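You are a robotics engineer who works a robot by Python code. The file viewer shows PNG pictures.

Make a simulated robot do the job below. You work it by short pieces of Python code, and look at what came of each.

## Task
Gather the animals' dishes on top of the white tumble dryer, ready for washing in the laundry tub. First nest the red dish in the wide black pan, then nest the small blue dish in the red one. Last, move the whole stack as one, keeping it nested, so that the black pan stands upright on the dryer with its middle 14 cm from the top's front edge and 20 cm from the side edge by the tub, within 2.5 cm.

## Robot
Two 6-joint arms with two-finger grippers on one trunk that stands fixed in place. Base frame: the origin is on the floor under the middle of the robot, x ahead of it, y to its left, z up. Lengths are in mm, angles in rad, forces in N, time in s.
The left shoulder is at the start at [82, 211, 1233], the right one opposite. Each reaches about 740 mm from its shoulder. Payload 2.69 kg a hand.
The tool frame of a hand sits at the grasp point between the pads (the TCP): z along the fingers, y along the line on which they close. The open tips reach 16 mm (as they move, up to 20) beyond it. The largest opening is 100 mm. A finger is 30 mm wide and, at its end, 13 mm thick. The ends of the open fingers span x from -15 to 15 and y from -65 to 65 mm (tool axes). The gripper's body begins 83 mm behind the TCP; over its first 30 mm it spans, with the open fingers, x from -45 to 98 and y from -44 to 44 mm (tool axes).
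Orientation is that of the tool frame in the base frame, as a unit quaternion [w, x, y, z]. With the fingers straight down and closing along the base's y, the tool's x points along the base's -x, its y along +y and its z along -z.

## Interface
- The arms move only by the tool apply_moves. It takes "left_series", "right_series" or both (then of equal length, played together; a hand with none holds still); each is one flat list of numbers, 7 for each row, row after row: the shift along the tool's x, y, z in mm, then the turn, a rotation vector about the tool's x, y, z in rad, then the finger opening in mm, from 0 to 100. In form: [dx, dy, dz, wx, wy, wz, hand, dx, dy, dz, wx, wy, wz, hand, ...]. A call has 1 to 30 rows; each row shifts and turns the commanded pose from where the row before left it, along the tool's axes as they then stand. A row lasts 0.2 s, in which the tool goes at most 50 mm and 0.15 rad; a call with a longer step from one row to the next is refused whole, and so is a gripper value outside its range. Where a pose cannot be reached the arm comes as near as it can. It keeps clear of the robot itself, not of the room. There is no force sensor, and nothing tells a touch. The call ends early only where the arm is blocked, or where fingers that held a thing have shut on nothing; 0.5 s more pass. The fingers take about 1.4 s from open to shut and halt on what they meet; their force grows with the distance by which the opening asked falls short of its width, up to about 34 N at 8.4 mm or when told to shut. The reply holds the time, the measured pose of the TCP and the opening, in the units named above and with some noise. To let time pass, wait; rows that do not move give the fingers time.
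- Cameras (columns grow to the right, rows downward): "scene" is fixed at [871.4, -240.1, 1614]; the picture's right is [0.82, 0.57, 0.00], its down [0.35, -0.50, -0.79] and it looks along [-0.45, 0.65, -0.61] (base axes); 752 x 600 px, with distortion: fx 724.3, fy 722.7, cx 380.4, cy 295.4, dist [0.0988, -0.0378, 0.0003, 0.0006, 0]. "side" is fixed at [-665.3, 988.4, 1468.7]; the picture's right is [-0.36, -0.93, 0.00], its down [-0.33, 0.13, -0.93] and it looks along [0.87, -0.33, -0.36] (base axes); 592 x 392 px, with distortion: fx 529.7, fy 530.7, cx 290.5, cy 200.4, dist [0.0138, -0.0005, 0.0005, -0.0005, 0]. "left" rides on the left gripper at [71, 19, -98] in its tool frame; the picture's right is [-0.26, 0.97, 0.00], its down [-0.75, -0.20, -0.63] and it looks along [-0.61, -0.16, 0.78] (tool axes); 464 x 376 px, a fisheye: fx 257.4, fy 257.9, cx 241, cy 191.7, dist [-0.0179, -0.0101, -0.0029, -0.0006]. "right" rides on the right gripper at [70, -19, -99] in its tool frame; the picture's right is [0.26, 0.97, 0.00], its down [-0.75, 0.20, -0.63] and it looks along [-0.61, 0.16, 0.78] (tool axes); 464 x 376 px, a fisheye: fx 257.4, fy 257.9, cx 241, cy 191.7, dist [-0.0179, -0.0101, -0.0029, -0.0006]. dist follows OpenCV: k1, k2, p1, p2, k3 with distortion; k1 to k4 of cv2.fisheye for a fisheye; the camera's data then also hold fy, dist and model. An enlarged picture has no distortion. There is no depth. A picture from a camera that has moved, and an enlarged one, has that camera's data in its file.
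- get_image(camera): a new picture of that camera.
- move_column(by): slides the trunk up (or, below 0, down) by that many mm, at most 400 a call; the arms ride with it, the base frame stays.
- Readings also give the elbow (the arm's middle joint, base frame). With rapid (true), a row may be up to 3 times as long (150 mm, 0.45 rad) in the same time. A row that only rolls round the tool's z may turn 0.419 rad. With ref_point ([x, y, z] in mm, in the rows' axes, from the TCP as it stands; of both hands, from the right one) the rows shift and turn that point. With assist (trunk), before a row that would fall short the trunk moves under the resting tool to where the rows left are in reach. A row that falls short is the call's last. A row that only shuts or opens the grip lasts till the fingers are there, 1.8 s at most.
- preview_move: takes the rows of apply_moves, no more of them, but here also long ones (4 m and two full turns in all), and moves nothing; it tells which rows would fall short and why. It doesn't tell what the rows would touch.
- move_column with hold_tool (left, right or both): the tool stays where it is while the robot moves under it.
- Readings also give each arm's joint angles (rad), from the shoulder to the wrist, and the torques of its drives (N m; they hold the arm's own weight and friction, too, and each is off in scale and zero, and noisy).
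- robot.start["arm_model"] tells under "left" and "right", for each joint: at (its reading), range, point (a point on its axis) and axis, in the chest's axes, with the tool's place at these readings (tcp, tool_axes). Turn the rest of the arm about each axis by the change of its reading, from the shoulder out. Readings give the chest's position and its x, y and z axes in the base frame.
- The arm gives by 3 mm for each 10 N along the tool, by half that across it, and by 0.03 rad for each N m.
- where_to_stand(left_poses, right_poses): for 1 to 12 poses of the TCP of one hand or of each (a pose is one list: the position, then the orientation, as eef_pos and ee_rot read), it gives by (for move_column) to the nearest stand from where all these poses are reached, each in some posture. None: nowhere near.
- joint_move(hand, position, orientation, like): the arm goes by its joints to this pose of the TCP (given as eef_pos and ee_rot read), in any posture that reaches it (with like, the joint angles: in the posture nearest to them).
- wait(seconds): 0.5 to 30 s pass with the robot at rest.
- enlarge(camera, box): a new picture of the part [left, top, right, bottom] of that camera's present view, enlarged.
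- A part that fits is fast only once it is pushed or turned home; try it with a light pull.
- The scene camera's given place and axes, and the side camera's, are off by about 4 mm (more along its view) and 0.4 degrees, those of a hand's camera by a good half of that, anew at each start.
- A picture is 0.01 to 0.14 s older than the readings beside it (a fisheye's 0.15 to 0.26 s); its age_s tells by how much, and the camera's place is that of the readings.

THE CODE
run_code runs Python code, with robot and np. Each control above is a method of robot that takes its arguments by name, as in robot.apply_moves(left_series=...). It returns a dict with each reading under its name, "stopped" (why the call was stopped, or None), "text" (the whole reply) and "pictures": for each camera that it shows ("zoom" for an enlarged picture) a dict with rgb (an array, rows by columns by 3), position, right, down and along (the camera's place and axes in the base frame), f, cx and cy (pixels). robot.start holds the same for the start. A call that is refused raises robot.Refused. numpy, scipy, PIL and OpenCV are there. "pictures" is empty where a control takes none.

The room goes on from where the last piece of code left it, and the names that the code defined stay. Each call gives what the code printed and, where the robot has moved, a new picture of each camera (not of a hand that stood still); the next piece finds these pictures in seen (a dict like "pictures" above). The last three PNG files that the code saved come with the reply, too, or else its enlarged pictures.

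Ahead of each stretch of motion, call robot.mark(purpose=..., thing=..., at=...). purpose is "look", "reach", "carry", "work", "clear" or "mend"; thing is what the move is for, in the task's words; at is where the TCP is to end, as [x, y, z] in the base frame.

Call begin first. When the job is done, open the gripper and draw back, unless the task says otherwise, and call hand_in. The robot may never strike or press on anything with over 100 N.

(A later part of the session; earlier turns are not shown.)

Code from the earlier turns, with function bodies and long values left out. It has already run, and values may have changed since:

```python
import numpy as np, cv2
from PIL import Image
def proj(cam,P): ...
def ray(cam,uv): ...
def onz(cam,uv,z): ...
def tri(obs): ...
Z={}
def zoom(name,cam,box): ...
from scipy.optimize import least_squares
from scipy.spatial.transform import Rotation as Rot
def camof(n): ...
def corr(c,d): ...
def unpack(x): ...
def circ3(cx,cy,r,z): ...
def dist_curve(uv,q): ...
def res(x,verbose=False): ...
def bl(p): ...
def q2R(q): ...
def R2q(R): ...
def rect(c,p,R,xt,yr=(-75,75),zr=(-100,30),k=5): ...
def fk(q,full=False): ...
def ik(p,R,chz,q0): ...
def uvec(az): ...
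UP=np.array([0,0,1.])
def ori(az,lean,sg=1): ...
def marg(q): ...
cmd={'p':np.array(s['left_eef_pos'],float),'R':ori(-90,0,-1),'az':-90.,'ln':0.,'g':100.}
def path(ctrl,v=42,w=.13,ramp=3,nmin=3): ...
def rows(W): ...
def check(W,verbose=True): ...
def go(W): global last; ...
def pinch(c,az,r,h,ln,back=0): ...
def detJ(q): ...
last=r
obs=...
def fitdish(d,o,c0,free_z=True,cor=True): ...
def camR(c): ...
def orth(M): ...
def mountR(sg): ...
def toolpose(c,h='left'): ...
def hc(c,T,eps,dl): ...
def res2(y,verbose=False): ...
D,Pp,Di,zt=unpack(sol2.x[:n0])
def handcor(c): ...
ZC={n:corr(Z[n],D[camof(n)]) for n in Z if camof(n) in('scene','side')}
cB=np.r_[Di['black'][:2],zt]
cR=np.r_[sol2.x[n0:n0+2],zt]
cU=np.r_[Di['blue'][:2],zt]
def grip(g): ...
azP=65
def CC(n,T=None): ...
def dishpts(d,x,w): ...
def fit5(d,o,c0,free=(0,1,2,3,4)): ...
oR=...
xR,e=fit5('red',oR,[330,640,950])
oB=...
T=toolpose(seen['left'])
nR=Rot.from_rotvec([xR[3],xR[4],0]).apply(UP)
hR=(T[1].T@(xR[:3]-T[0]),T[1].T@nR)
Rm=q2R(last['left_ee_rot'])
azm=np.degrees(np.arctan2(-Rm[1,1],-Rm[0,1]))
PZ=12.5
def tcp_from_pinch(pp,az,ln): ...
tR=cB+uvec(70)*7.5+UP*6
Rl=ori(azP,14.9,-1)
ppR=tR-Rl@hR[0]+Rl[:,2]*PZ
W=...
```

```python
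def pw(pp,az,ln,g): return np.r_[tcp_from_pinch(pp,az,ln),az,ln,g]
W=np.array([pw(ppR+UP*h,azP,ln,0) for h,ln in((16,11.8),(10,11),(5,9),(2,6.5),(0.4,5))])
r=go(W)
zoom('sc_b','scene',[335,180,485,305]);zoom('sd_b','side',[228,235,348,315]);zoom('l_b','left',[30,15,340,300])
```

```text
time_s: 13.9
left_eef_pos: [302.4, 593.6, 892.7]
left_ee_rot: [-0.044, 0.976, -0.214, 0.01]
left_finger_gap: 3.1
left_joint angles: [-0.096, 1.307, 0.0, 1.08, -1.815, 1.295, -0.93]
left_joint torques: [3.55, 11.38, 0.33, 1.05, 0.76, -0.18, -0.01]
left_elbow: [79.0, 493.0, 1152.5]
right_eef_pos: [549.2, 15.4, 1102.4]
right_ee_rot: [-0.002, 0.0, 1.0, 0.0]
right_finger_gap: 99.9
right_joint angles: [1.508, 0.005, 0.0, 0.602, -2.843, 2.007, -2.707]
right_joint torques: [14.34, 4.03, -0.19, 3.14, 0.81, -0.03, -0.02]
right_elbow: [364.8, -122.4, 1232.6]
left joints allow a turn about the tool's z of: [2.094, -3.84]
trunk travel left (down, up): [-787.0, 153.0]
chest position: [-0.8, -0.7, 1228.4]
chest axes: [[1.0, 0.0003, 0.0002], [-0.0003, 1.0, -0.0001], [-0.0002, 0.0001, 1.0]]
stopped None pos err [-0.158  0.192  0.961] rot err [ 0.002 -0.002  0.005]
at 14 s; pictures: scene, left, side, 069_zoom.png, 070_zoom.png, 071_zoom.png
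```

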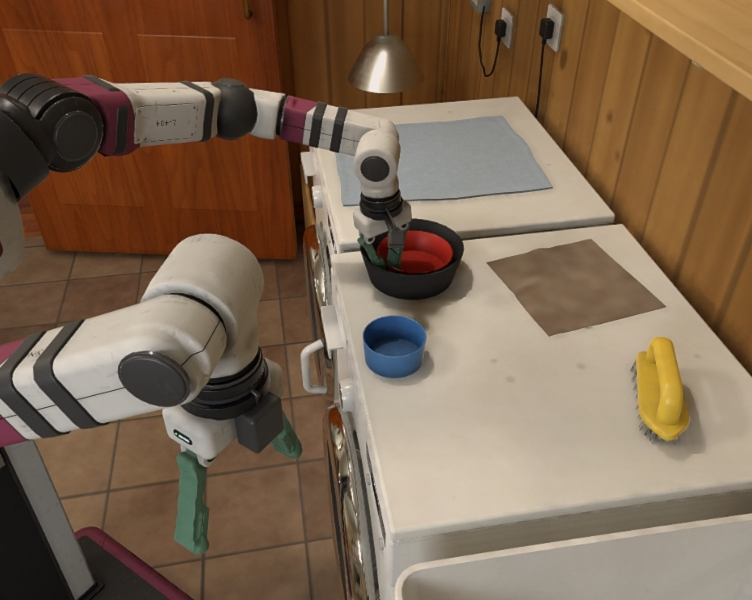

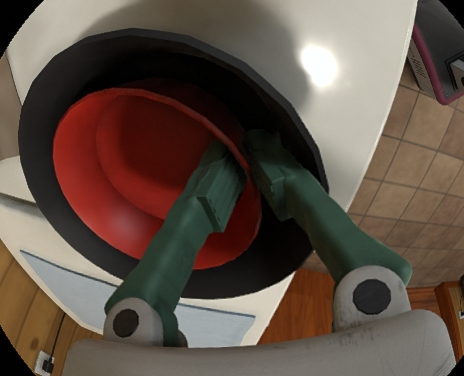

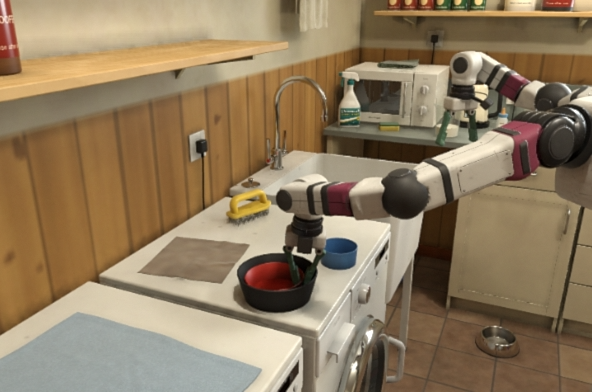

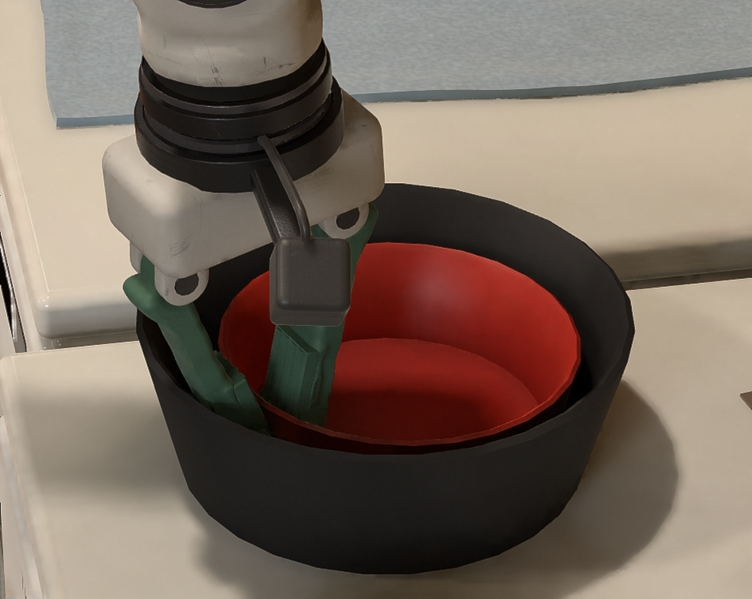

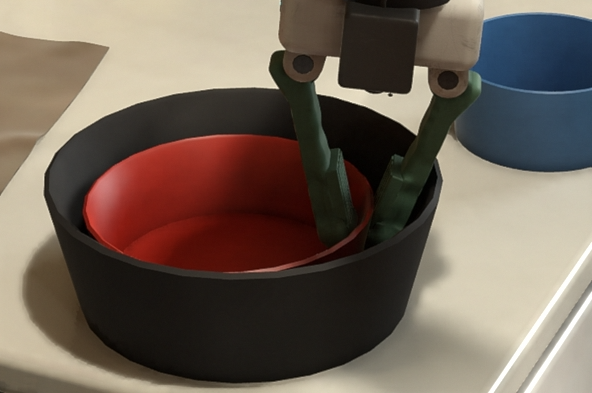

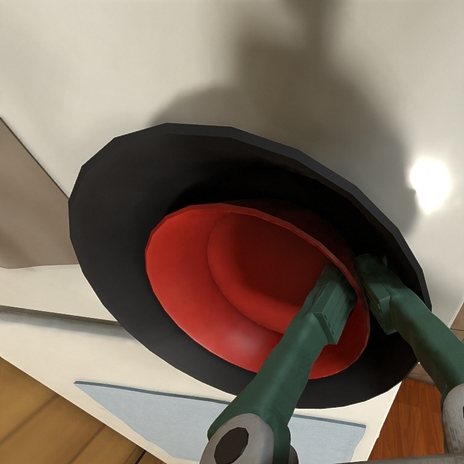

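```python
oR={'sc_b':{'rim':[(218,345),(222,320),(236,296),(260,276),(385,242),(430,246),(472,255),(510,269),(543,289),(567,312),(580,338),(580,365),(567,391),(540,415),(500,435),(450,446),(395,446),(345,439)]},
'sd_b':{'rim':[(83,210),(92,186),(118,165),(160,146),(220,135),(280,137),(92,235)]},
'l_b':{'rim':[(145,252),(151,232),(166,215),(190,205),(222,203),(147,276),(170,317),(210,351),(255,370),(320,378),(345,371),(363,355),(370,330)]}}
xR,e=fit5('red',oR,tR);print(xR[:3]-cB,np.degrees(xR[3:]),e)
```

```text
[2.171 5.368 6.146] [-1.45   0.758] 1.38
at 14 s; pictures: none, as the robot has not moved
```

```python
def ok(W,verbose=False):
    if verbose: check(W)
    t=robot.preview_move(left_series=rows(W))['text']
    assert 'every row is in reach' in t,t
r=go(np.array([pw(ppR-UP*1.4,azP,4.5,0)]))
robot.mark(purpose='clear',thing='red dish',at=[float(a) for a in cmd['p']+UP*55-uvec(azP)*7])
r=grip(11)
azU=45;lnU=5.5
ppU=cU-uvec(azU)*45+UP*33
preU=tcp_from_pinch(ppU,azU,lnU)-ori(azU,lnU,-1)[:,2]*38
p0=cmd['p'].copy()
W=path([(p0+UP*35-uvec(azP)*5.5,azP,4.5,11),(p0+UP*78-uvec(azP)*10,azP,5,11),(preU+UP*38,azU,lnU,32),(preU,azU,lnU,32)],v=32,ramp=4)
ok(W,True)
```

```text
time_s: 14.4
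left_eef_pos: [301.6, 593.4, 891.7]
left_ee_rot: [-0.041, 0.976, -0.214, 0.007]
left_finger_gap: 3.1
left_joint angles: [-0.086, 1.3, 0.0, 1.068, -1.822, 1.306, -0.941]
left_joint torques: [4.39, 11.07, 0.33, 0.68, 0.78, -0.05, -0.08]
left_elbow: [85.2, 494.0, 1150.8]
right_eef_pos: [549.1, 14.9, 1102.5]
right_ee_rot: [-0.002, 0.0, 1.0, 0.0]
right_finger_gap: 99.9
right_joint angles: [1.51, 0.005, 0.0, 0.6, -2.843, 2.009, -2.707]
right_joint torques: [14.1, 4.18, -0.16, 3.54, 0.81, 0.01, -0.03]
right_elbow: [365.3, -122.6, 1230.8]
left joints allow a turn about the tool's z of: [1.92, -3.84]
trunk travel left (down, up): [-787.0, 153.0]
chest position: [-0.8, -1.1, 1228.4]
chest axes: [[1.0, 0.0001, 0.0003], [-0.0001, 1.0, 0.0002], [-0.0003, -0.0002, 1.0]]
stopped None pos err [-1.004 -0.107  1.752] rot err [0.006 0.002 0.005]
time_s: 15.1
left_eef_pos: [302.6, 593.7, 889.8]
left_ee_rot: [-0.04, 0.976, -0.215, 0.008]
left_finger_gap: 10.5
left_joint angles: [-0.082, 1.3, 0.0, 1.063, -1.819, 1.307, -0.946]
left_joint torques: [3.82, 10.32, 0.38, 0.78, 0.86, 0.47, -0.1]
left_elbow: [85.2, 494.0, 1150.8]
right_eef_pos: [549.6, 15.6, 1102.3]
right_ee_rot: [-0.002, 0.0, 1.0, 0.0]
right_finger_gap: 99.9
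right_joint angles: [1.51, 0.005, 0.0, 0.6, -2.843, 2.007, -2.707]
right_joint torques: [14.23, 3.83, -0.14, 3.19, 0.79, -0.01, -0.03]
right_elbow: [365.3, -122.6, 1230.8]
left joints allow a turn about the tool's z of: [1.92, -3.84]
trunk travel left (down, up): [-787.0, 153.0]
chest position: [-0.3, -0.2, 1228.4]
chest axes: [[1.0, -0.0001, -0.0001], [0.0001, 1.0, -0.0006], [0.0001, 0.0006, 1.0]]
stopped None pos err [-0.004  0.193 -0.148] rot err [0.003 0.    0.003]
[302. 593. 894.  65.   5.  11.] [-0.09  1.31  1.07 -1.8   1.31 -0.94] e0 m0.70 dq0.02 [  82.  491. 1153.]
[302. 591. 906.  65.   5.  11.] [-0.11  1.35  1.11 -1.76  1.31 -0.92] e0 m0.69 dq0.04 [  79.  493. 1163.]
[300. 589. 926.  65.   5.  11.] [-0.15  1.42  1.15 -1.7   1.31 -0.89] e0 m0.69 dq0.06 [  75.  497. 1180.]
[300. 584. 952.  65.   5.  11.] [-0.21  1.51  1.21 -1.6   1.3  -0.85] e0 m0.71 dq0.10 [  71.  500. 1207.]
[311. 560. 964.  62.   5.  14.] [-0.2   1.54  1.32 -1.61  1.31 -0.79] e0 m0.69 dq0.11 [  74.  501. 1216.]
[323. 533. 968.  59.   5.  17.] [-0.14  1.52  1.42 -1.67  1.37 -0.73] e0 m0.64 dq0.09 [  80.  500. 1210.]
[336. 506. 969.  56.   5.  20.] [-0.06  1.46  1.5  -1.74  1.45 -0.68] e0 m0.56 dq0.08 [  90.  498. 1195.]
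[349. 479. 970.  53.   5.  24.] [ 0.03  1.39  1.57 -1.83  1.55 -0.64] e0 m0.46 dq0.10 [ 103.  495. 1175.]
[362. 452. 967.  50.   5.  27.] [ 0.12  1.29  1.62 -1.92  1.65 -0.62] e0 m0.36 dq0.10 [ 118.  487. 1152.]
[373. 428. 960.  47.   5.  30.] [ 0.19  1.19  1.66 -2.01  1.73 -0.62] e0 m0.28 dq0.10 [ 134.  477. 1129.]
[380. 414. 949.  46.   5.  31.] [ 0.21  1.12  1.67 -2.08  1.76 -0.64] e0 m0.25 dq0.08 [ 142.  467. 1111.]
[382. 410. 938.  45.   5.  32.] [ 0.21  1.08  1.67 -2.12  1.76 -0.65] e0 m0.25 dq0.04 [ 144.  462. 1101.]
[382. 409. 933.  45.   6.  32.] [ 0.21  1.07  1.66 -2.13  1.75 -0.66] e0 m0.25 dq0.01 [ 143.  461. 1098.]
every row is in reach
at 15 s; pictures: scene, left, side
```

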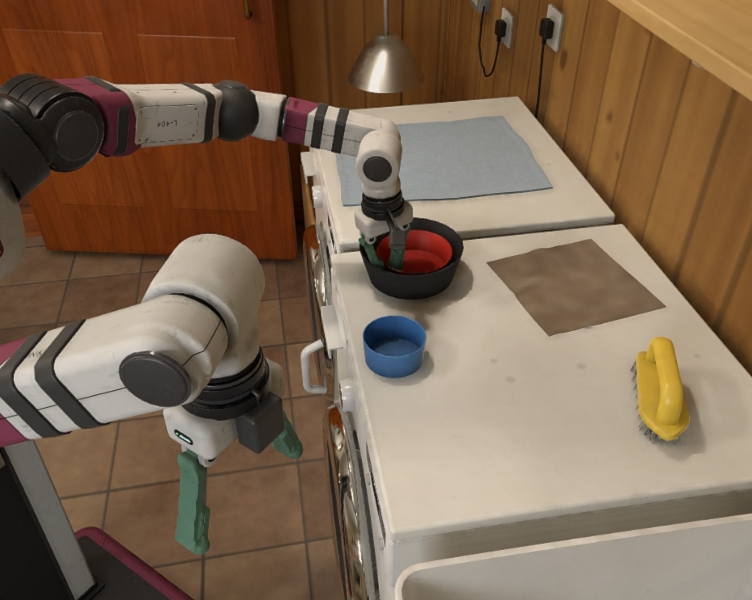

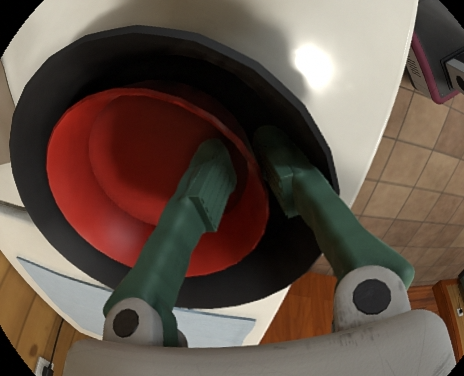

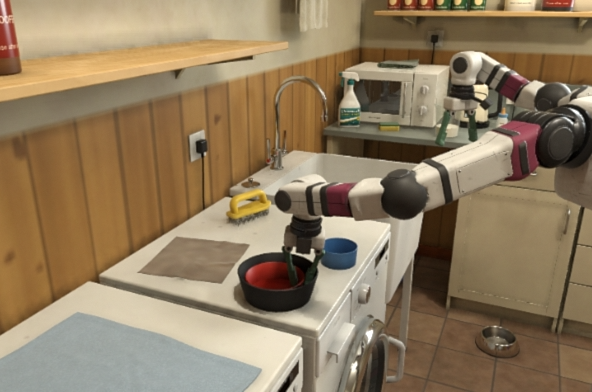

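```python
zoom('sc_b','scene',[335,180,485,305]);zoom('sd_b','side',[228,235,348,315]);zoom('l_b','left',[160,60,360,260])
```

```text
at 15 s; pictures: 078_zoom.png, 079_zoom.png, 080_zoom.png
```

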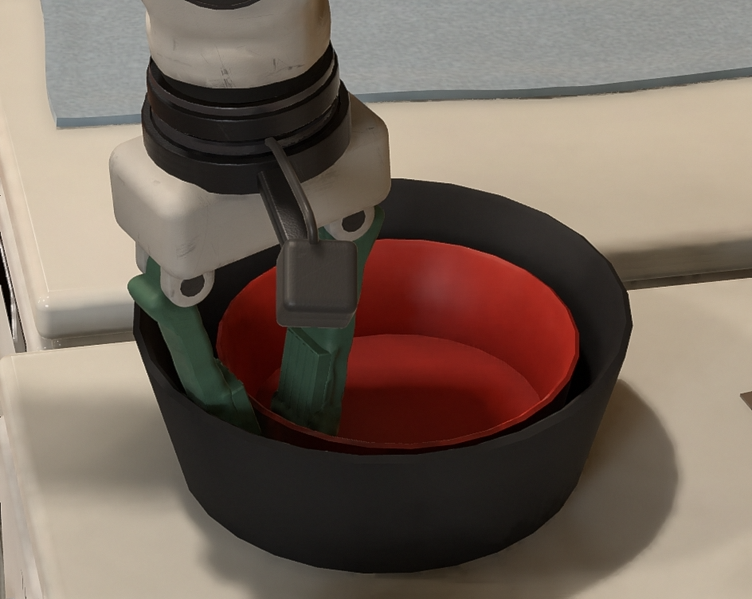

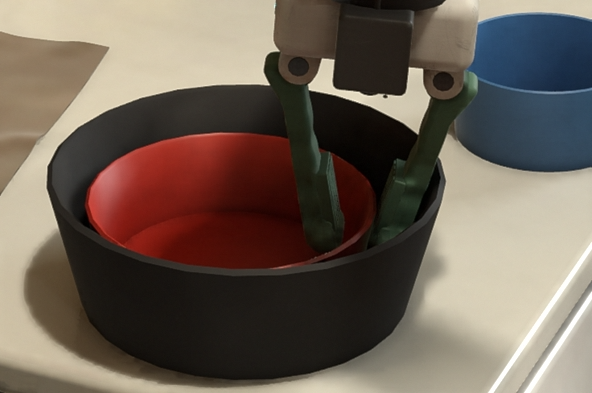

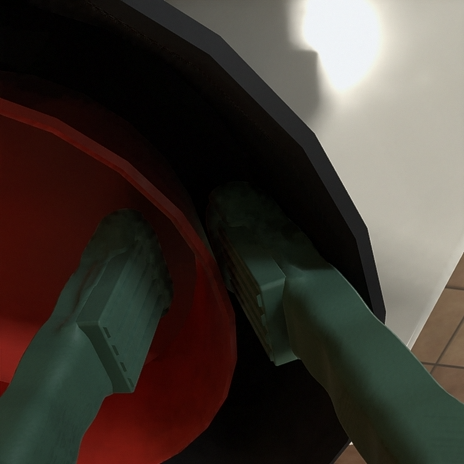

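```python
W=path([(p0+UP*35-uvec(azP)*7,azP,4.5,11),(p0+UP*78-uvec(azP)*13,azP,5,11),(preU+UP*38,azU,lnU,32),(preU,azU,lnU,32)],v=32,ramp=4)
ok(W)
robot.mark(purpose='reach',thing='small blue dish',at=[float(a) for a in tcp_from_pinch(ppU,azU,lnU)])
r=go(W)
zoom('sc_b','scene',[335,180,485,305]);zoom('sd_b','side',[228,225,368,318]);zoom('l_b','left',[90,60,350,320])
```

```text
time_s: 18.2
left_eef_pos: [381.8, 410.2, 932.6]
left_ee_rot: [-0.044, 0.924, -0.38, 0.015]
left_finger_gap: 32.6
left_joint angles: [0.208, 1.061, 0.0, 1.655, -2.138, 1.758, -0.66]
left_joint torques: [6.8, 9.64, 0.37, 2.03, 0.78, -0.11, 0.01]
left_elbow: [147.1, 460.5, 1099.4]
right_eef_pos: [549.6, 15.4, 1102.3]
right_ee_rot: [-0.002, 0.0, 1.0, 0.0]
right_finger_gap: 99.9
right_joint angles: [1.51, 0.005, 0.0, 0.6, -2.843, 2.007, -2.707]
right_joint torques: [14.16, 4.14, -0.13, 3.19, 0.8, -0.03, -0.04]
right_elbow: [365.3, -122.6, 1230.8]
left joints allow a turn about the tool's z of: [2.269, -3.665]
trunk travel left (down, up): [-787.0, 153.0]
chest position: [-0.3, -0.7, 1228.4]
chest axes: [[1.0, 0.0, -0.0001], [0.0, 1.0, -0.0001], [0.0001, 0.0001, 1.0]]
stopped None pos err [-0.608  0.84  -0.895] rot err [0.002 0.006 0.005]
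at 18 s; pictures: scene, left, side, 083_zoom.png, 084_zoom.png, 085_zoom.png
```

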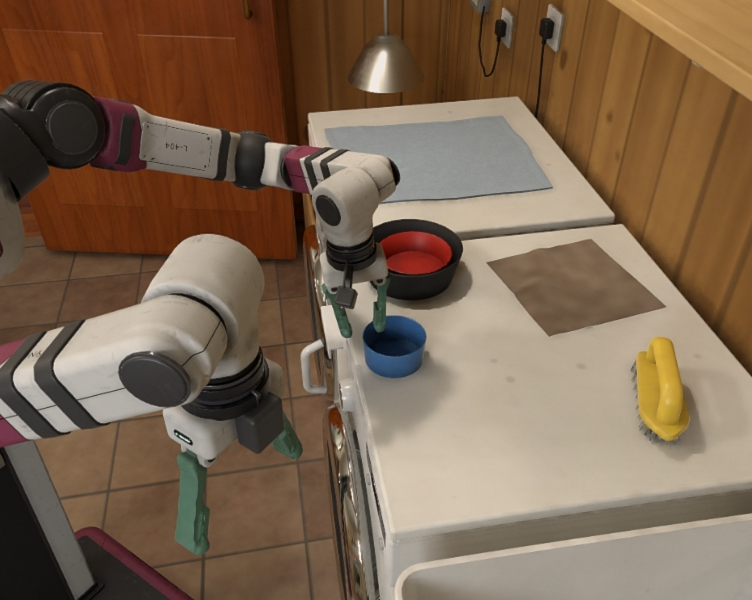

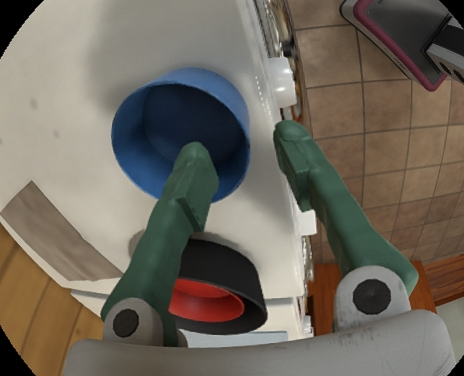

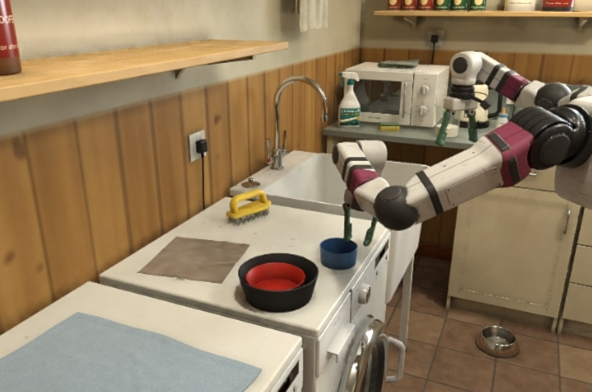

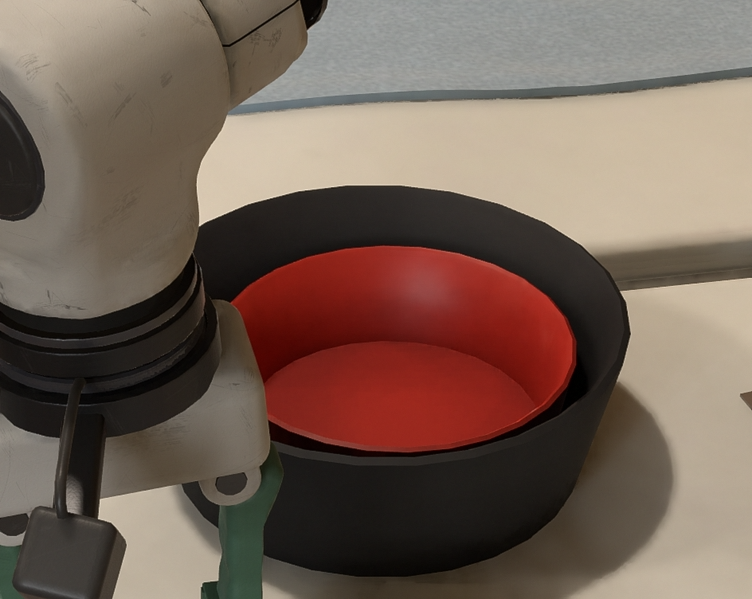

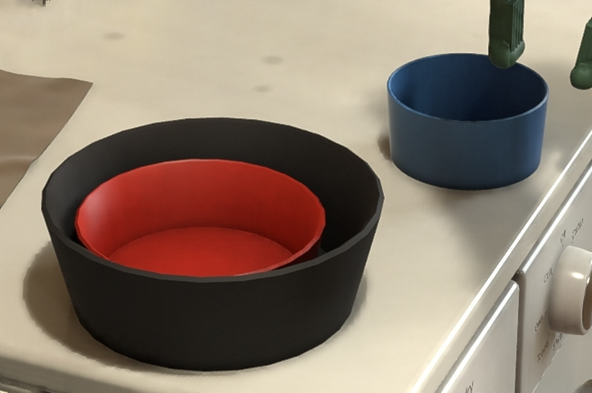

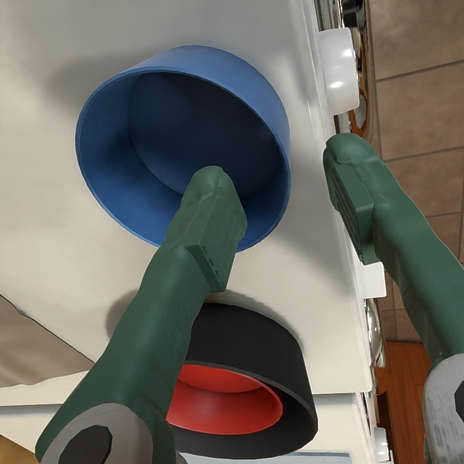

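```python
oR={'sc_b':{'rim':[(240,295),(275,271),(330,251),(385,245),(428,249),(468,258),(506,272),(540,292),(563,315),(576,341),(576,368),(563,396),(535,420),(495,440),(445,451)]},
'sd_b':{'rim':[(75,222),(84,199),(110,179),(150,165),(205,159),(260,166),(303,184),(326,218),(316,243)]}}
oB={'sc_b':{'rim':[(210,222),(250,203),(297,191),(347,185),(400,185),(450,190),(497,202),(543,221),(580,244),(608,271),(625,301),(630,333)],'base':[(275,560),(320,571),(367,576),(414,576),(460,569),(500,556),(555,515)]},
'sd_b':{'rim':[(42,194),(51,174),(71,155),(105,137),(150,124),(215,117),(280,123),(330,140),(365,162),(380,180),(384,198),(42,210)],'base':[(80,323),(110,348),(160,366),(210,371),(260,367),(305,353),(340,330)]}}
oU={'sd_b':{'rim':[(387,87),(405,65),(440,55),(470,53),(535,72),(549,94)],'base':[(400,168),(430,184),(470,190),(510,186),(535,172)]},
'l_b':{'rim':[(75,140),(86,101),(115,77),(160,67),(84,180),(110,215),(150,244),(260,241),(283,213),(291,180)],'base':[(165,51),(195,45),(230,53),(262,75),(282,103)]}}
xR,e=fit5('red',oR,tR);print(xR,e)
xR,e=fit5('red',oR,tR,(0,1,2));print(xR,e)
xB,e=fit5('black',oB,cB,(0,1,2));print(xB,e,xR-xB)
for k in oU:print(k,fit5('blue',{k:oU[k]},cU,(0,1)))
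print(fit5('blue',oU,cU,(0,1,2)),cU,toolpose(seen['left'])[0]-cmd['p'])
```

```text
[322.525 645.626 855.866  -0.001   0.005] 0.75
[322.646 645.71  855.765   0.      0.   ] 0.82
[319.179 640.222 850.267   0.      0.   ] 0.76 [3.467 5.488 5.499 0.    0.   ]
sd_b (array([417.33 , 444.073, 850.227,   0.   ,   0.   ]), 0.59)
l_b (array([417.088, 446.162, 850.227,   0.   ,   0.   ]), 0.74)
(array([416.677, 445.462, 851.27 ,   0.   ,   0.   ]), 1.0) [417.651 444.603 850.227] [ 0.362  0.67  -0.109]
at 18 s; pictures: none, as the robot has not moved
```

```python
cB=xB[:3].copy();cB[2]=zt;cRed=xR[:3].copy();cU=np.array([417.2,444.7,zt])
ppU=cU-uvec(azU)*45+UP*33.5
W=path([(tcp_from_pinch(ppU,azU,lnU),azU,lnU,32)],v=16,ramp=2)
ok(W)
robot.mark(purpose='reach',thing='small blue dish',at=[float(a) for a in W[-1,:3]])
r=go(W)
r=grip(0)
zoom('sc_b','scene',[315,290,441,390]);zoom('sd_b','side',[295,215,395,281])
```

```text
time_s: 19.5
left_eef_pos: [385.3, 413.5, 895.8]
left_ee_rot: [-0.043, 0.924, -0.379, 0.015]
left_finger_gap: 32.6
left_joint angles: [0.182, 0.976, 0.0, 1.585, -2.232, 1.695, -0.726]
left_joint torques: [6.74, 8.95, 0.37, 2.46, 0.74, -0.09, -0.01]
left_elbow: [140.7, 446.4, 1078.1]
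right_eef_pos: [549.7, 15.3, 1102.2]
right_ee_rot: [-0.002, 0.0, 1.0, 0.0]
right_finger_gap: 99.9
right_joint angles: [1.51, 0.005, 0.0, 0.6, -2.843, 2.007, -2.707]
right_joint torques: [14.16, 3.76, -0.16, 2.93, 0.81, -0.04, -0.03]
right_elbow: [365.3, -122.6, 1230.8]
left joints allow a turn about the tool's z of: [2.269, -3.665]
trunk travel left (down, up): [-787.0, 153.0]
chest position: [-0.2, -0.7, 1228.4]
chest axes: [[1.0, 0.0, -0.0003], [0.0, 1.0, -0.0002], [0.0003, 0.0002, 1.0]]
stopped None pos err [ 0.767  1.467 -0.369] rot err [-0.     0.007  0.007]
time_s: 21.5
left_eef_pos: [386.3, 412.5, 894.6]
left_ee_rot: [-0.047, 0.923, -0.381, 0.017]
left_finger_gap: 5.6
left_joint angles: [0.18, 0.974, 0.0, 1.592, -2.239, 1.689, -0.723]
left_joint torques: [7.37, 8.51, 0.35, 2.3, 0.64, -0.11, -0.01]
left_elbow: [139.5, 446.7, 1075.1]
right_eef_pos: [549.6, 15.3, 1102.3]
right_ee_rot: [-0.002, 0.0, 1.0, 0.0]
right_finger_gap: 99.9
right_joint angles: [1.51, 0.005, 0.0, 0.6, -2.843, 2.007, -2.707]
right_joint torques: [14.04, 3.77, -0.17, 3.35, 0.79, -0.02, -0.01]
right_elbow: [365.3, -122.6, 1230.8]
left joints allow a turn about the tool's z of: [2.269, -3.665]
trunk travel left (down, up): [-787.0, 153.0]
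chest position: [-0.4, -0.7, 1228.4]
chest axes: [[1.0, 0.0, -0.0001], [0.0, 1.0, -0.0001], [0.0001, 0.0001, 1.0]]
stopped None pos err [ 1.767  0.467 -1.569] rot err [0.006 0.    0.003]
at 22 s; pictures: scene, left, side, 090_zoom.png, 091_zoom.png
```

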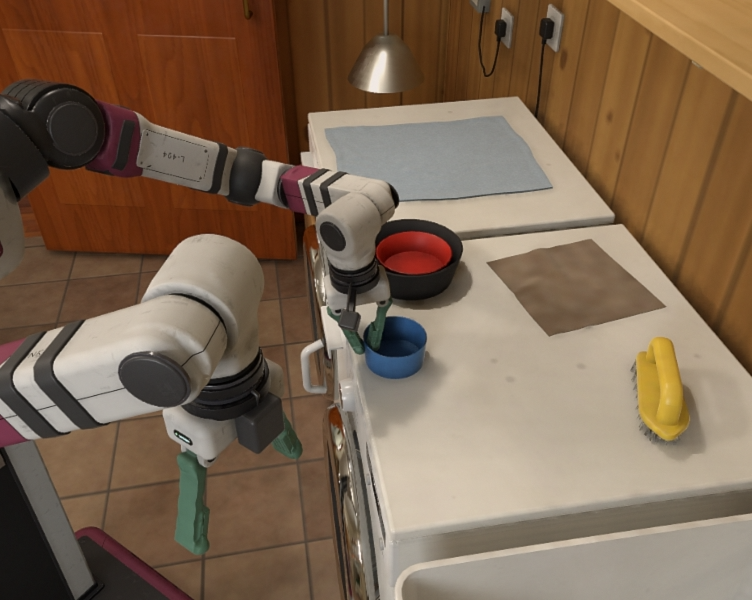

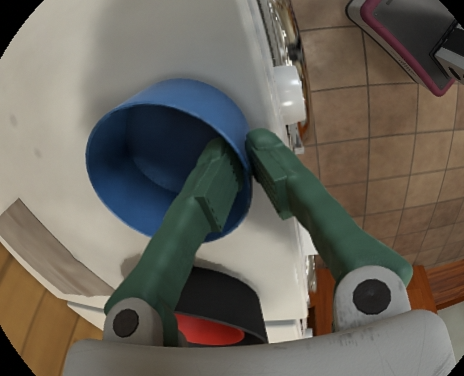

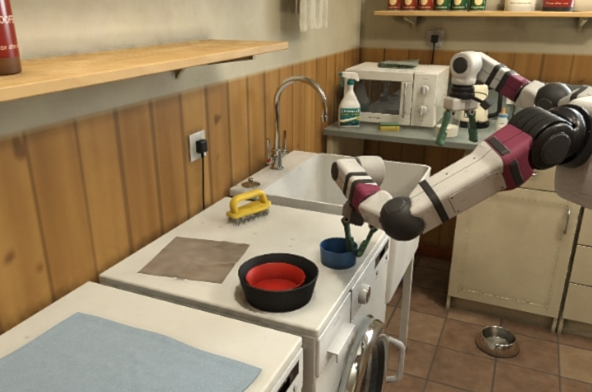

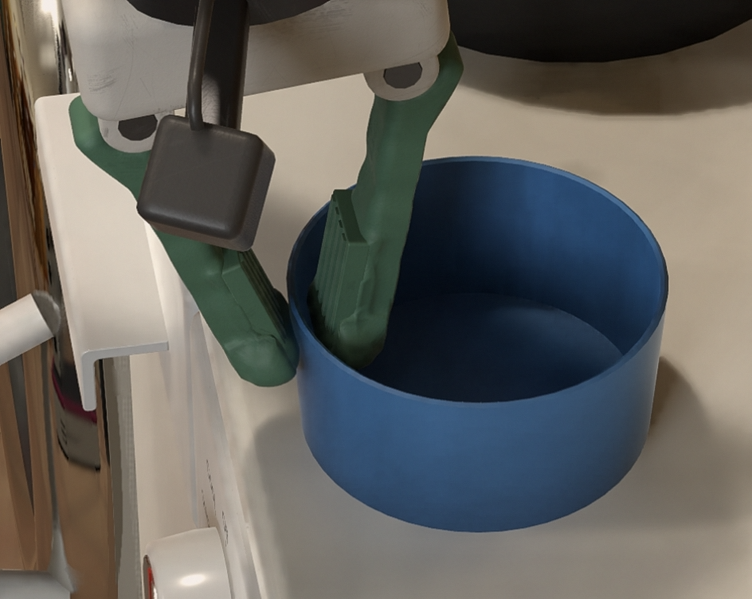

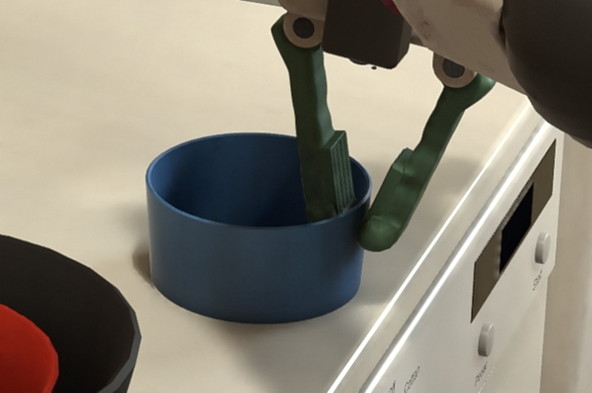

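```python
azQ=65
tU=cRed+uvec(azQ)*6.5+UP*4
ppQ=tU-uvec(azQ)*44+UP*32.5
pq=tcp_from_pinch(ppQ,azQ,lnU)
W=path([(cmd['p']+UP*92,azU,lnU,0),(np.r_[pq[:2],990]+np.array([8,-22,0]),azQ,lnU,0),(pq+UP*58,azQ,lnU,0)],v=32,ramp=4)
ok(W,True)
robot.mark(purpose='carry',thing='small blue dish',at=[float(a) for a in pq])
r=go(W)
zoom('sc_b','scene',[335,180,485,305]);zoom('sd_b','side',[225,230,345,312]);zoom('l_b','left',[50,30,310,280])
```

```text
[385. 412. 901.  45.   5.   0.] [ 0.18  1.    1.6  -2.21  1.7  -0.71] e0 m0.31 dq0.03 [ 140.  451. 1079.]
[384. 413. 913.  45.   6.   0.] [ 0.19  1.02  1.62 -2.18  1.72 -0.7 ] e0 m0.29 dq0.03 [ 141.  455. 1087.]
[383. 416. 932.  45.   6.   0.] [ 0.2   1.08  1.64 -2.12  1.74 -0.67] e0 m0.27 dq0.06 [ 142.  462. 1100.]
[379. 427. 956.  47.   5.   0.] [ 0.2   1.16  1.64 -2.04  1.74 -0.64] e0 m0.27 dq0.09 [ 138.  473. 1123.]
[370. 447. 976.  49.   6.   0.] [ 0.17  1.28  1.62 -1.93  1.69 -0.63] e0 m0.31 dq0.11 [ 128.  485. 1151.]
[360. 474. 986.  52.   6.   0.] [ 0.11  1.38  1.56 -1.84  1.61 -0.65] e0 m0.39 dq0.10 [ 114.  493. 1176.]
[349. 501. 989.  55.   6.   0.] [ 0.03  1.46  1.49 -1.76  1.53 -0.68] e0 m0.48 dq0.09 [ 101.  498. 1196.]
[338. 529. 989.  58.   6.   0.] [-0.05  1.52  1.41 -1.69  1.45 -0.73] e0 m0.55 dq0.08 [  92.  500. 1211.]
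[327. 557. 986.  61.   6.   0.] [-0.11  1.55  1.31 -1.63  1.4  -0.79] e0 m0.61 dq0.10 [  85.  500. 1218.]
[317. 582. 980.  63.   6.   0.] [-0.13  1.54  1.21 -1.61  1.37 -0.86] e0 m0.64 dq0.10 [  83.  500. 1217.]
[311. 599. 973.  65.   6.   0.] [-0.13  1.52  1.14 -1.62  1.36 -0.91] e0 m0.64 dq0.08 [  82.  500. 1211.]
[307. 608. 966.  65.   6.   0.] [-0.12  1.5   1.09 -1.64  1.36 -0.95] e0 m0.65 dq0.05 [  83.  500. 1204.]
[306. 611. 963.  65.   6.   0.] [-0.11  1.49  1.07 -1.64  1.36 -0.96] e0 m0.65 dq0.02 [  83.  499. 1202.]
every row is in reach
time_s: 24.7
left_eef_pos: [305.8, 611.4, 962.2]
left_ee_rot: [-0.048, 0.976, -0.211, 0.009]
left_finger_gap: 5.6
left_joint angles: [-0.112, 1.484, 0.0, 1.073, -1.656, 1.358, -0.949]
left_joint torques: [4.0, 13.47, 0.33, -0.42, 0.83, -0.15, 0.01]
left_elbow: [86.4, 498.7, 1203.2]
right_eef_pos: [549.6, 15.3, 1102.2]
right_ee_rot: [-0.002, 0.0, 1.0, 0.0]
right_finger_gap: 99.9
right_joint angles: [1.51, 0.005, 0.0, 0.6, -2.843, 2.007, -2.707]
right_joint torques: [14.62, 3.63, -0.05, 3.04, 0.79, -0.03, -0.04]
right_elbow: [365.3, -122.6, 1230.8]
left joints allow a turn about the tool's z of: [1.92, -3.84]
trunk travel left (down, up): [-787.0, 153.0]
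chest position: [-0.3, -0.6, 1228.3]
chest axes: [[1.0, 0.0, -0.0002], [0.0, 1.0, -0.0002], [0.0002, 0.0002, 1.0]]
stopped None pos err [-0.492  0.762 -0.508] rot err [0.003 0.002 0.011]
at 25 s; pictures: scene, left, side, 096_zoom.png, 097_zoom.png, 098_zoom.png
```

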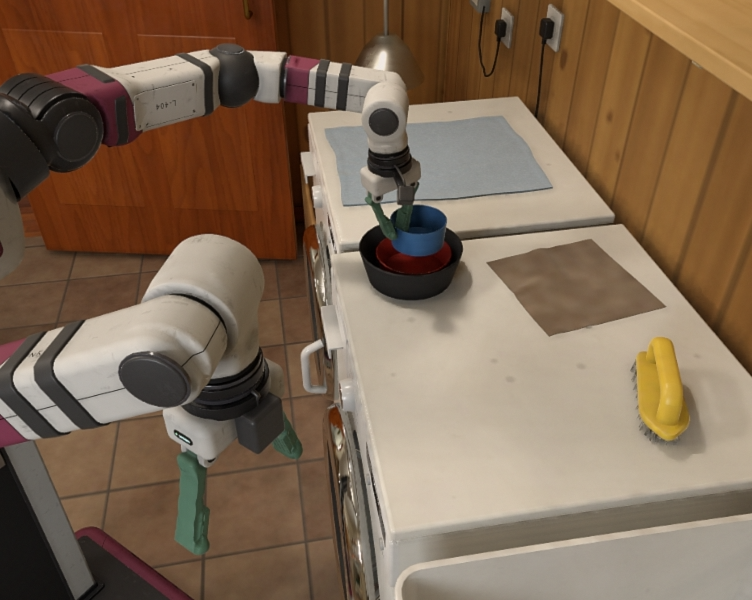

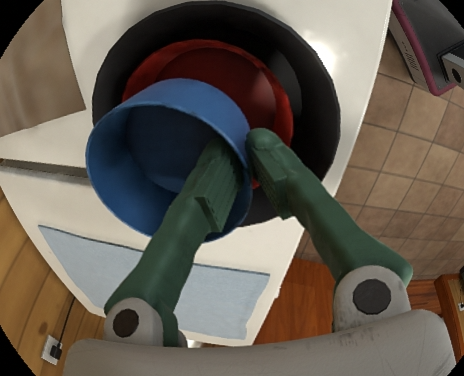

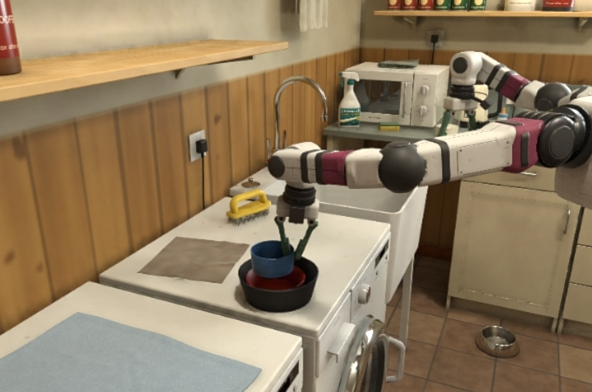

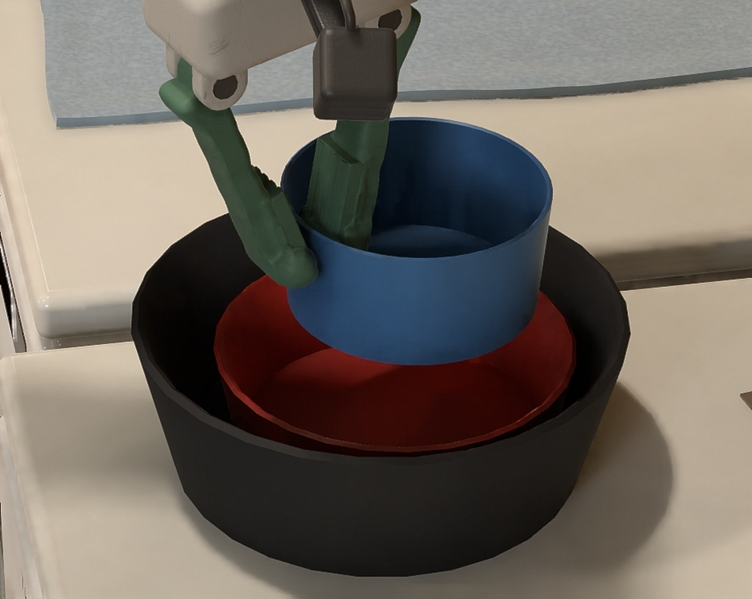

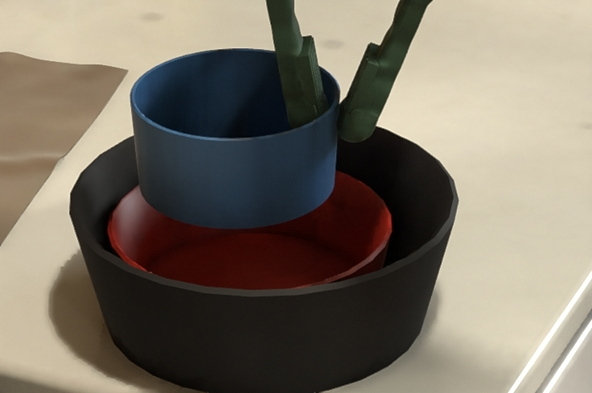

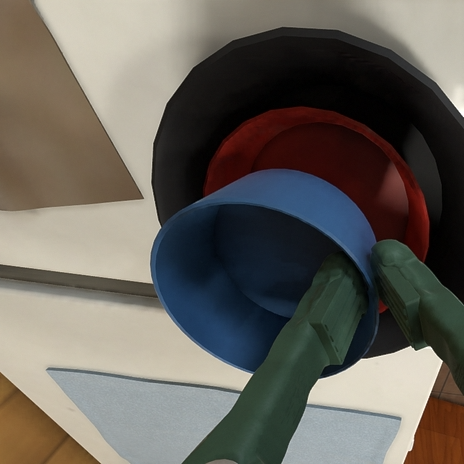

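```python
oU={'sc_b':{'rim':[(280,187),(295,155),(325,134),(415,117),(470,124),(520,145),(547,172),(553,193),(535,227),(490,252),(425,262),(365,256)],'base':[(295,316),(325,344),(370,360),(412,365),(460,361),(505,345),(531,320)]},
'sd_b':{'rim':[(130,95),(145,72),(185,54),(235,48),(270,50),(335,78),(300,129),(240,140),(180,135),(143,117)],'base':[(150,204),(185,222),(238,229),(290,221),(325,202)]},
'l_b':{'rim':[(150,262),(160,231),(185,208),(225,200),(158,298),(190,338),(235,366),(340,372),(368,348)],'base':[(260,170),(290,169),(325,180),(355,205)]}}
xU,e=fit5('blue',oU,tU+UP*58);print(xU,np.degrees(xU[3:]),e, xU[:3]-tU)
print(fit5('blue',{k:oU[k] for k in('sc_b','sd_b')},xU),fit5('blue',{'l_b':oU['l_b']},xU))
print(fit5('red',{'l_b':{'rim':[(203,190),(209,163),(223,141),(245,121),(272,109),(302,106),(333,111),(364,124),(392,146),(414,173),(427,205),(430,237)]}},cRed,(0,1,2)),cRed)
T=toolpose(seen['left']);print(T[0]-cmd['p'])
nU=Rot.from_rotvec([xU[3],xU[4],0]).apply(UP)
hU=(cmd['R'].T@(xU[:3]-cmd['p']),cmd['R'].T@nU);print('in hand',hU,'level at lean',np.degrees(np.arctan2(-hU[1][1],-hU[1][2])))
```

```text
[326.155 651.854 917.074   0.009  -0.006] [ 0.527 -0.318] 1.16 [ 0.762  0.252 57.309]
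(array([326.07 , 651.172, 916.995,   0.002,  -0.002]), 0.5) (array([326.365, 651.775, 918.245,  -0.017,  -0.004]), 0.47)
(array([321.496, 646.895, 857.15 ,   0.   ,   0.   ]), 0.31) [322.646 645.71  855.765]
[ 0.778  0.285 -0.172]
in hand (array([  0.584, -41.164,  49.808]), array([-0.001, -0.085, -0.996])) level at lean 4.887761048352469
at 25 s; pictures: none, as the robot has not moved
```

```python
pe=cmd['p']+np.array([-.7,.4,-57.6])
W=path([(pe,azQ,5,0)],v=15,ramp=3)
ok(W)
robot.mark(purpose='carry',thing='small blue dish',at=[float(a) for a in pe])
r=go(W)
zoom('sd_b0','side',[225,230,345,312])
robot.mark(purpose='clear',thing='small blue dish',at=[float(a) for a in pe+UP*40])
r=grip(10.5)
zoom('sc_b','scene',[335,180,485,305]);zoom('sd_b','side',[225,230,345,312])
```

```text
time_s: 26.3
left_eef_pos: [306.2, 610.2, 903.7]
left_ee_rot: [-0.047, 0.976, -0.211, 0.009]
left_finger_gap: 5.6
left_joint angles: [-0.049, 1.325, 0.0, 0.998, -1.81, 1.319, -0.993]
left_joint torques: [3.99, 13.2, 0.35, 0.74, 0.71, -0.02, -0.01]
left_elbow: [89.6, 491.3, 1158.4]
right_eef_pos: [549.7, 15.4, 1102.3]
right_ee_rot: [-0.002, 0.0, 1.0, 0.0]
right_finger_gap: 99.9
right_joint angles: [1.51, 0.005, 0.0, 0.6, -2.843, 2.007, -2.707]
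right_joint torques: [14.17, 3.94, -0.24, 3.01, 0.79, -0.03, -0.04]
right_elbow: [365.3, -122.6, 1230.8]
left joints allow a turn about the tool's z of: [1.92, -4.014]
trunk travel left (down, up): [-787.0, 153.0]
chest position: [-0.3, -0.6, 1228.4]
chest axes: [[1.0, 0.0, -0.0002], [0.0, 1.0, -0.0003], [0.0002, 0.0003, 1.0]]
stopped None pos err [ 0.608 -0.838 -1.408] rot err [ 0.009 -0.001  0.011]
time_s: 27.2
left_eef_pos: [305.7, 610.1, 903.6]
left_ee_rot: [-0.043, 0.976, -0.212, 0.008]
left_finger_gap: 10.6
left_joint angles: [-0.045, 1.323, 0.0, 0.99, -1.805, 1.323, -1.002]
left_joint torques: [4.12, 12.83, 0.35, 0.64, 0.75, -0.09, -0.03]
left_elbow: [91.1, 490.7, 1157.7]
right_eef_pos: [549.6, 15.3, 1102.3]
right_ee_rot: [-0.002, 0.0, 1.0, 0.0]
right_finger_gap: 99.9
right_joint angles: [1.51, 0.005, 0.0, 0.6, -2.843, 2.007, -2.707]
right_joint torques: [14.16, 3.93, -0.14, 3.3, 0.81, -0.01, -0.05]
right_elbow: [365.3, -122.6, 1230.8]
left joints allow a turn about the tool's z of: [1.92, -4.014]
trunk travel left (down, up): [-787.0, 153.0]
chest position: [-0.4, -0.7, 1228.3]
chest axes: [[1.0, 0.0, -0.0001], [0.0, 1.0, -0.0002], [0.0001, 0.0002, 1.0]]
stopped None pos err [ 0.108 -0.938 -1.508] rot err [0.001 0.002 0.009]
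at 27 s; pictures: scene, left, side, 102_zoom.png, 104_zoom.png, 105_zoom.png
```

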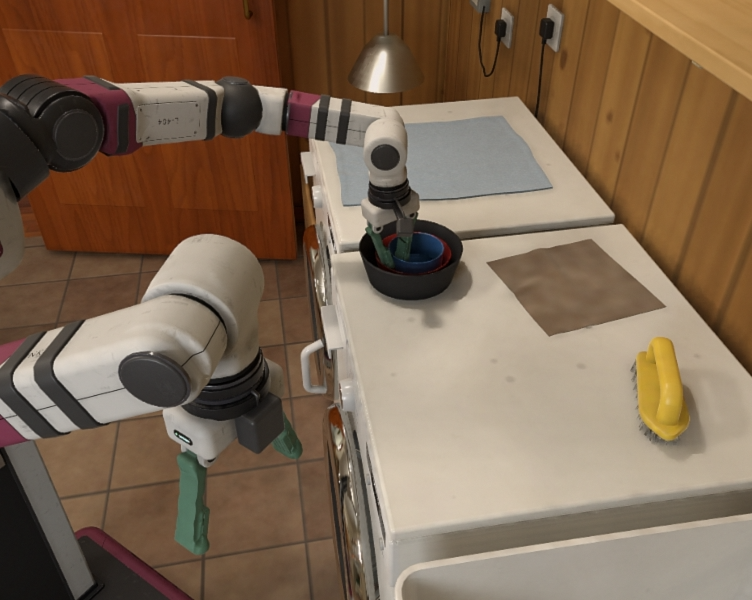

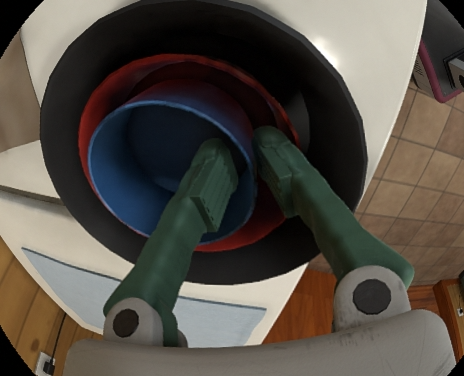

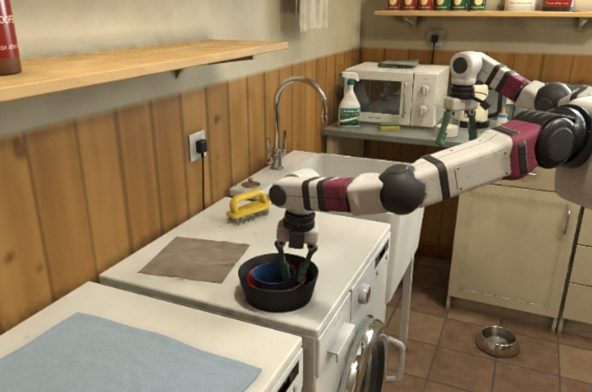

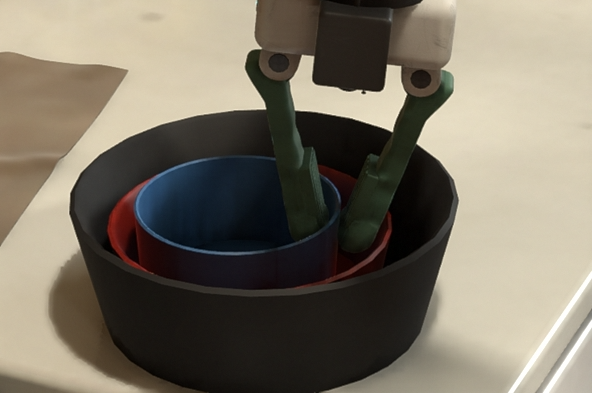

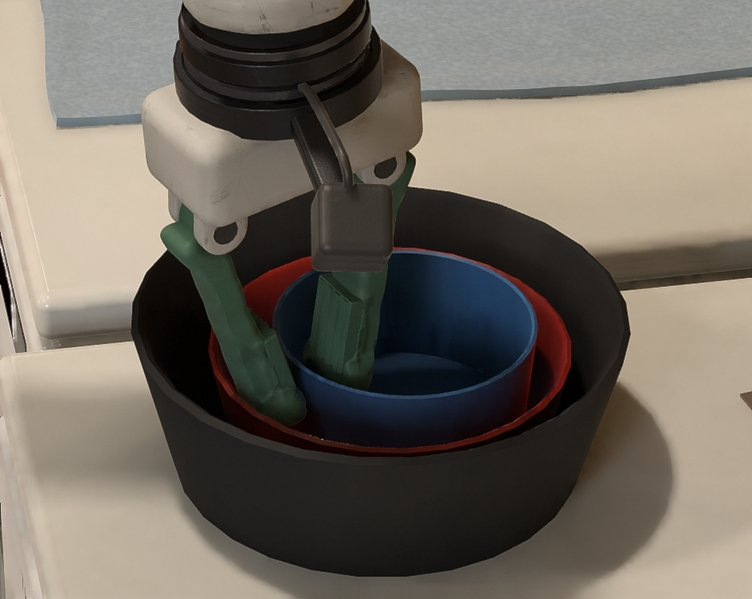

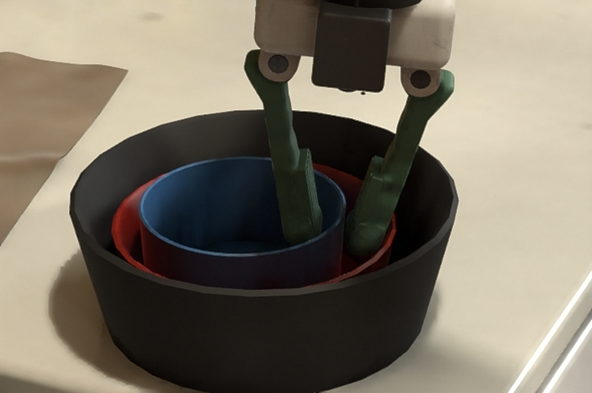

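```python
oR={'sc_b':{'rim':[(208,350),(250,286),(290,263),(440,252),(500,273),(535,294),(558,317),(571,345),(570,372),(557,399),(528,423),(488,443)]},
'sd_b':{'rim':[(112,230),(121,204),(150,181),(397,226),(386,252),(122,255)]}}
oU={'sc_b':{'rim':[(272,322),(290,286),(410,250),(470,259),(515,283),(537,325),(520,362),(475,389),(410,399),(350,394)]},
'sd_b':{'rim':[(139,207),(155,182),(195,163),(245,156),(346,203),(325,236),(280,253),(230,257),(180,247),(150,229)]}}
oB={'sc_b':{'rim':[(132,302),(146,272),(172,246),(450,190),(497,202),(543,221),(580,244),(608,271),(625,301),(630,333),(132,334)],'base':[(184,488),(275,560),(320,571),(367,576),(414,576),(460,569),(500,556),(555,515)]},
'sd_b':{'rim':[(70,195),(80,174),(103,152),(200,115),(440,162),(455,180),(458,199)]}}
xR,e=fit5('red',oR,cRed);print('red',xR,e)
xU,e=fit5('blue',oU,tU);print('blue',xU,e)
xB,e=fit5('black',oB,cB,(0,1,2));print('black',xB,e,xR-xB)
v=onz(CC('sc_b'),[(132,302),(146,272),(172,246),(450,190),(497,202),(543,221),(580,244),(608,271),(625,301),(630,333),(132,334)],zt+59.8)-xB[:3]
a=np.sort(np.degrees(np.arctan2(v[:,1],v[:,0]))%360);print(a,np.diff(a),a%(360/28))
v=onz(ZC['sc_red2'],obs['sc_red2']['rim'],zt+39.9)-cR
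a=np.sort(np.degrees(np.arctan2(v[:,1],v[:,0]))%360);print('red',a,a%(360/28))
zoom('l_b','left',[200,0,380,290])
```

```text
red [321.367 644.174 855.286   0.002   0.004] 0.84
blue [324.468 649.824 859.999   0.015  -0.009] 0.68
black [319.373 640.127 850.413   0.      0.   ] 0.83 [1.994 4.048 4.873 0.002 0.004]
[ 28.678  41.797  54.722  67.628  80.525  93.952 106.139 182.561 195.188 208.078 221.178] [13.119 12.925 12.906 12.898 13.427 12.187 76.423 12.626 12.89  13.101] [2.964 3.226 3.293 3.342 3.383 3.952 3.282 2.561 2.33  2.363 2.607]
red [  4.05   17.239  30.228  43.218  56.622  69.913  83.025  95.349 107.922 120.635 133.427 146.122 184.308 197.696 211.118 298.837 311.916 324.914 338.086
 351.144] [4.05  4.382 4.514 4.646 5.193 5.627 5.882 5.349 5.065 4.921 4.856 4.693 4.308 4.839 5.404 3.123 3.345 3.486 3.8   4.002]
at 27 s; pictures: 107_zoom.png
```

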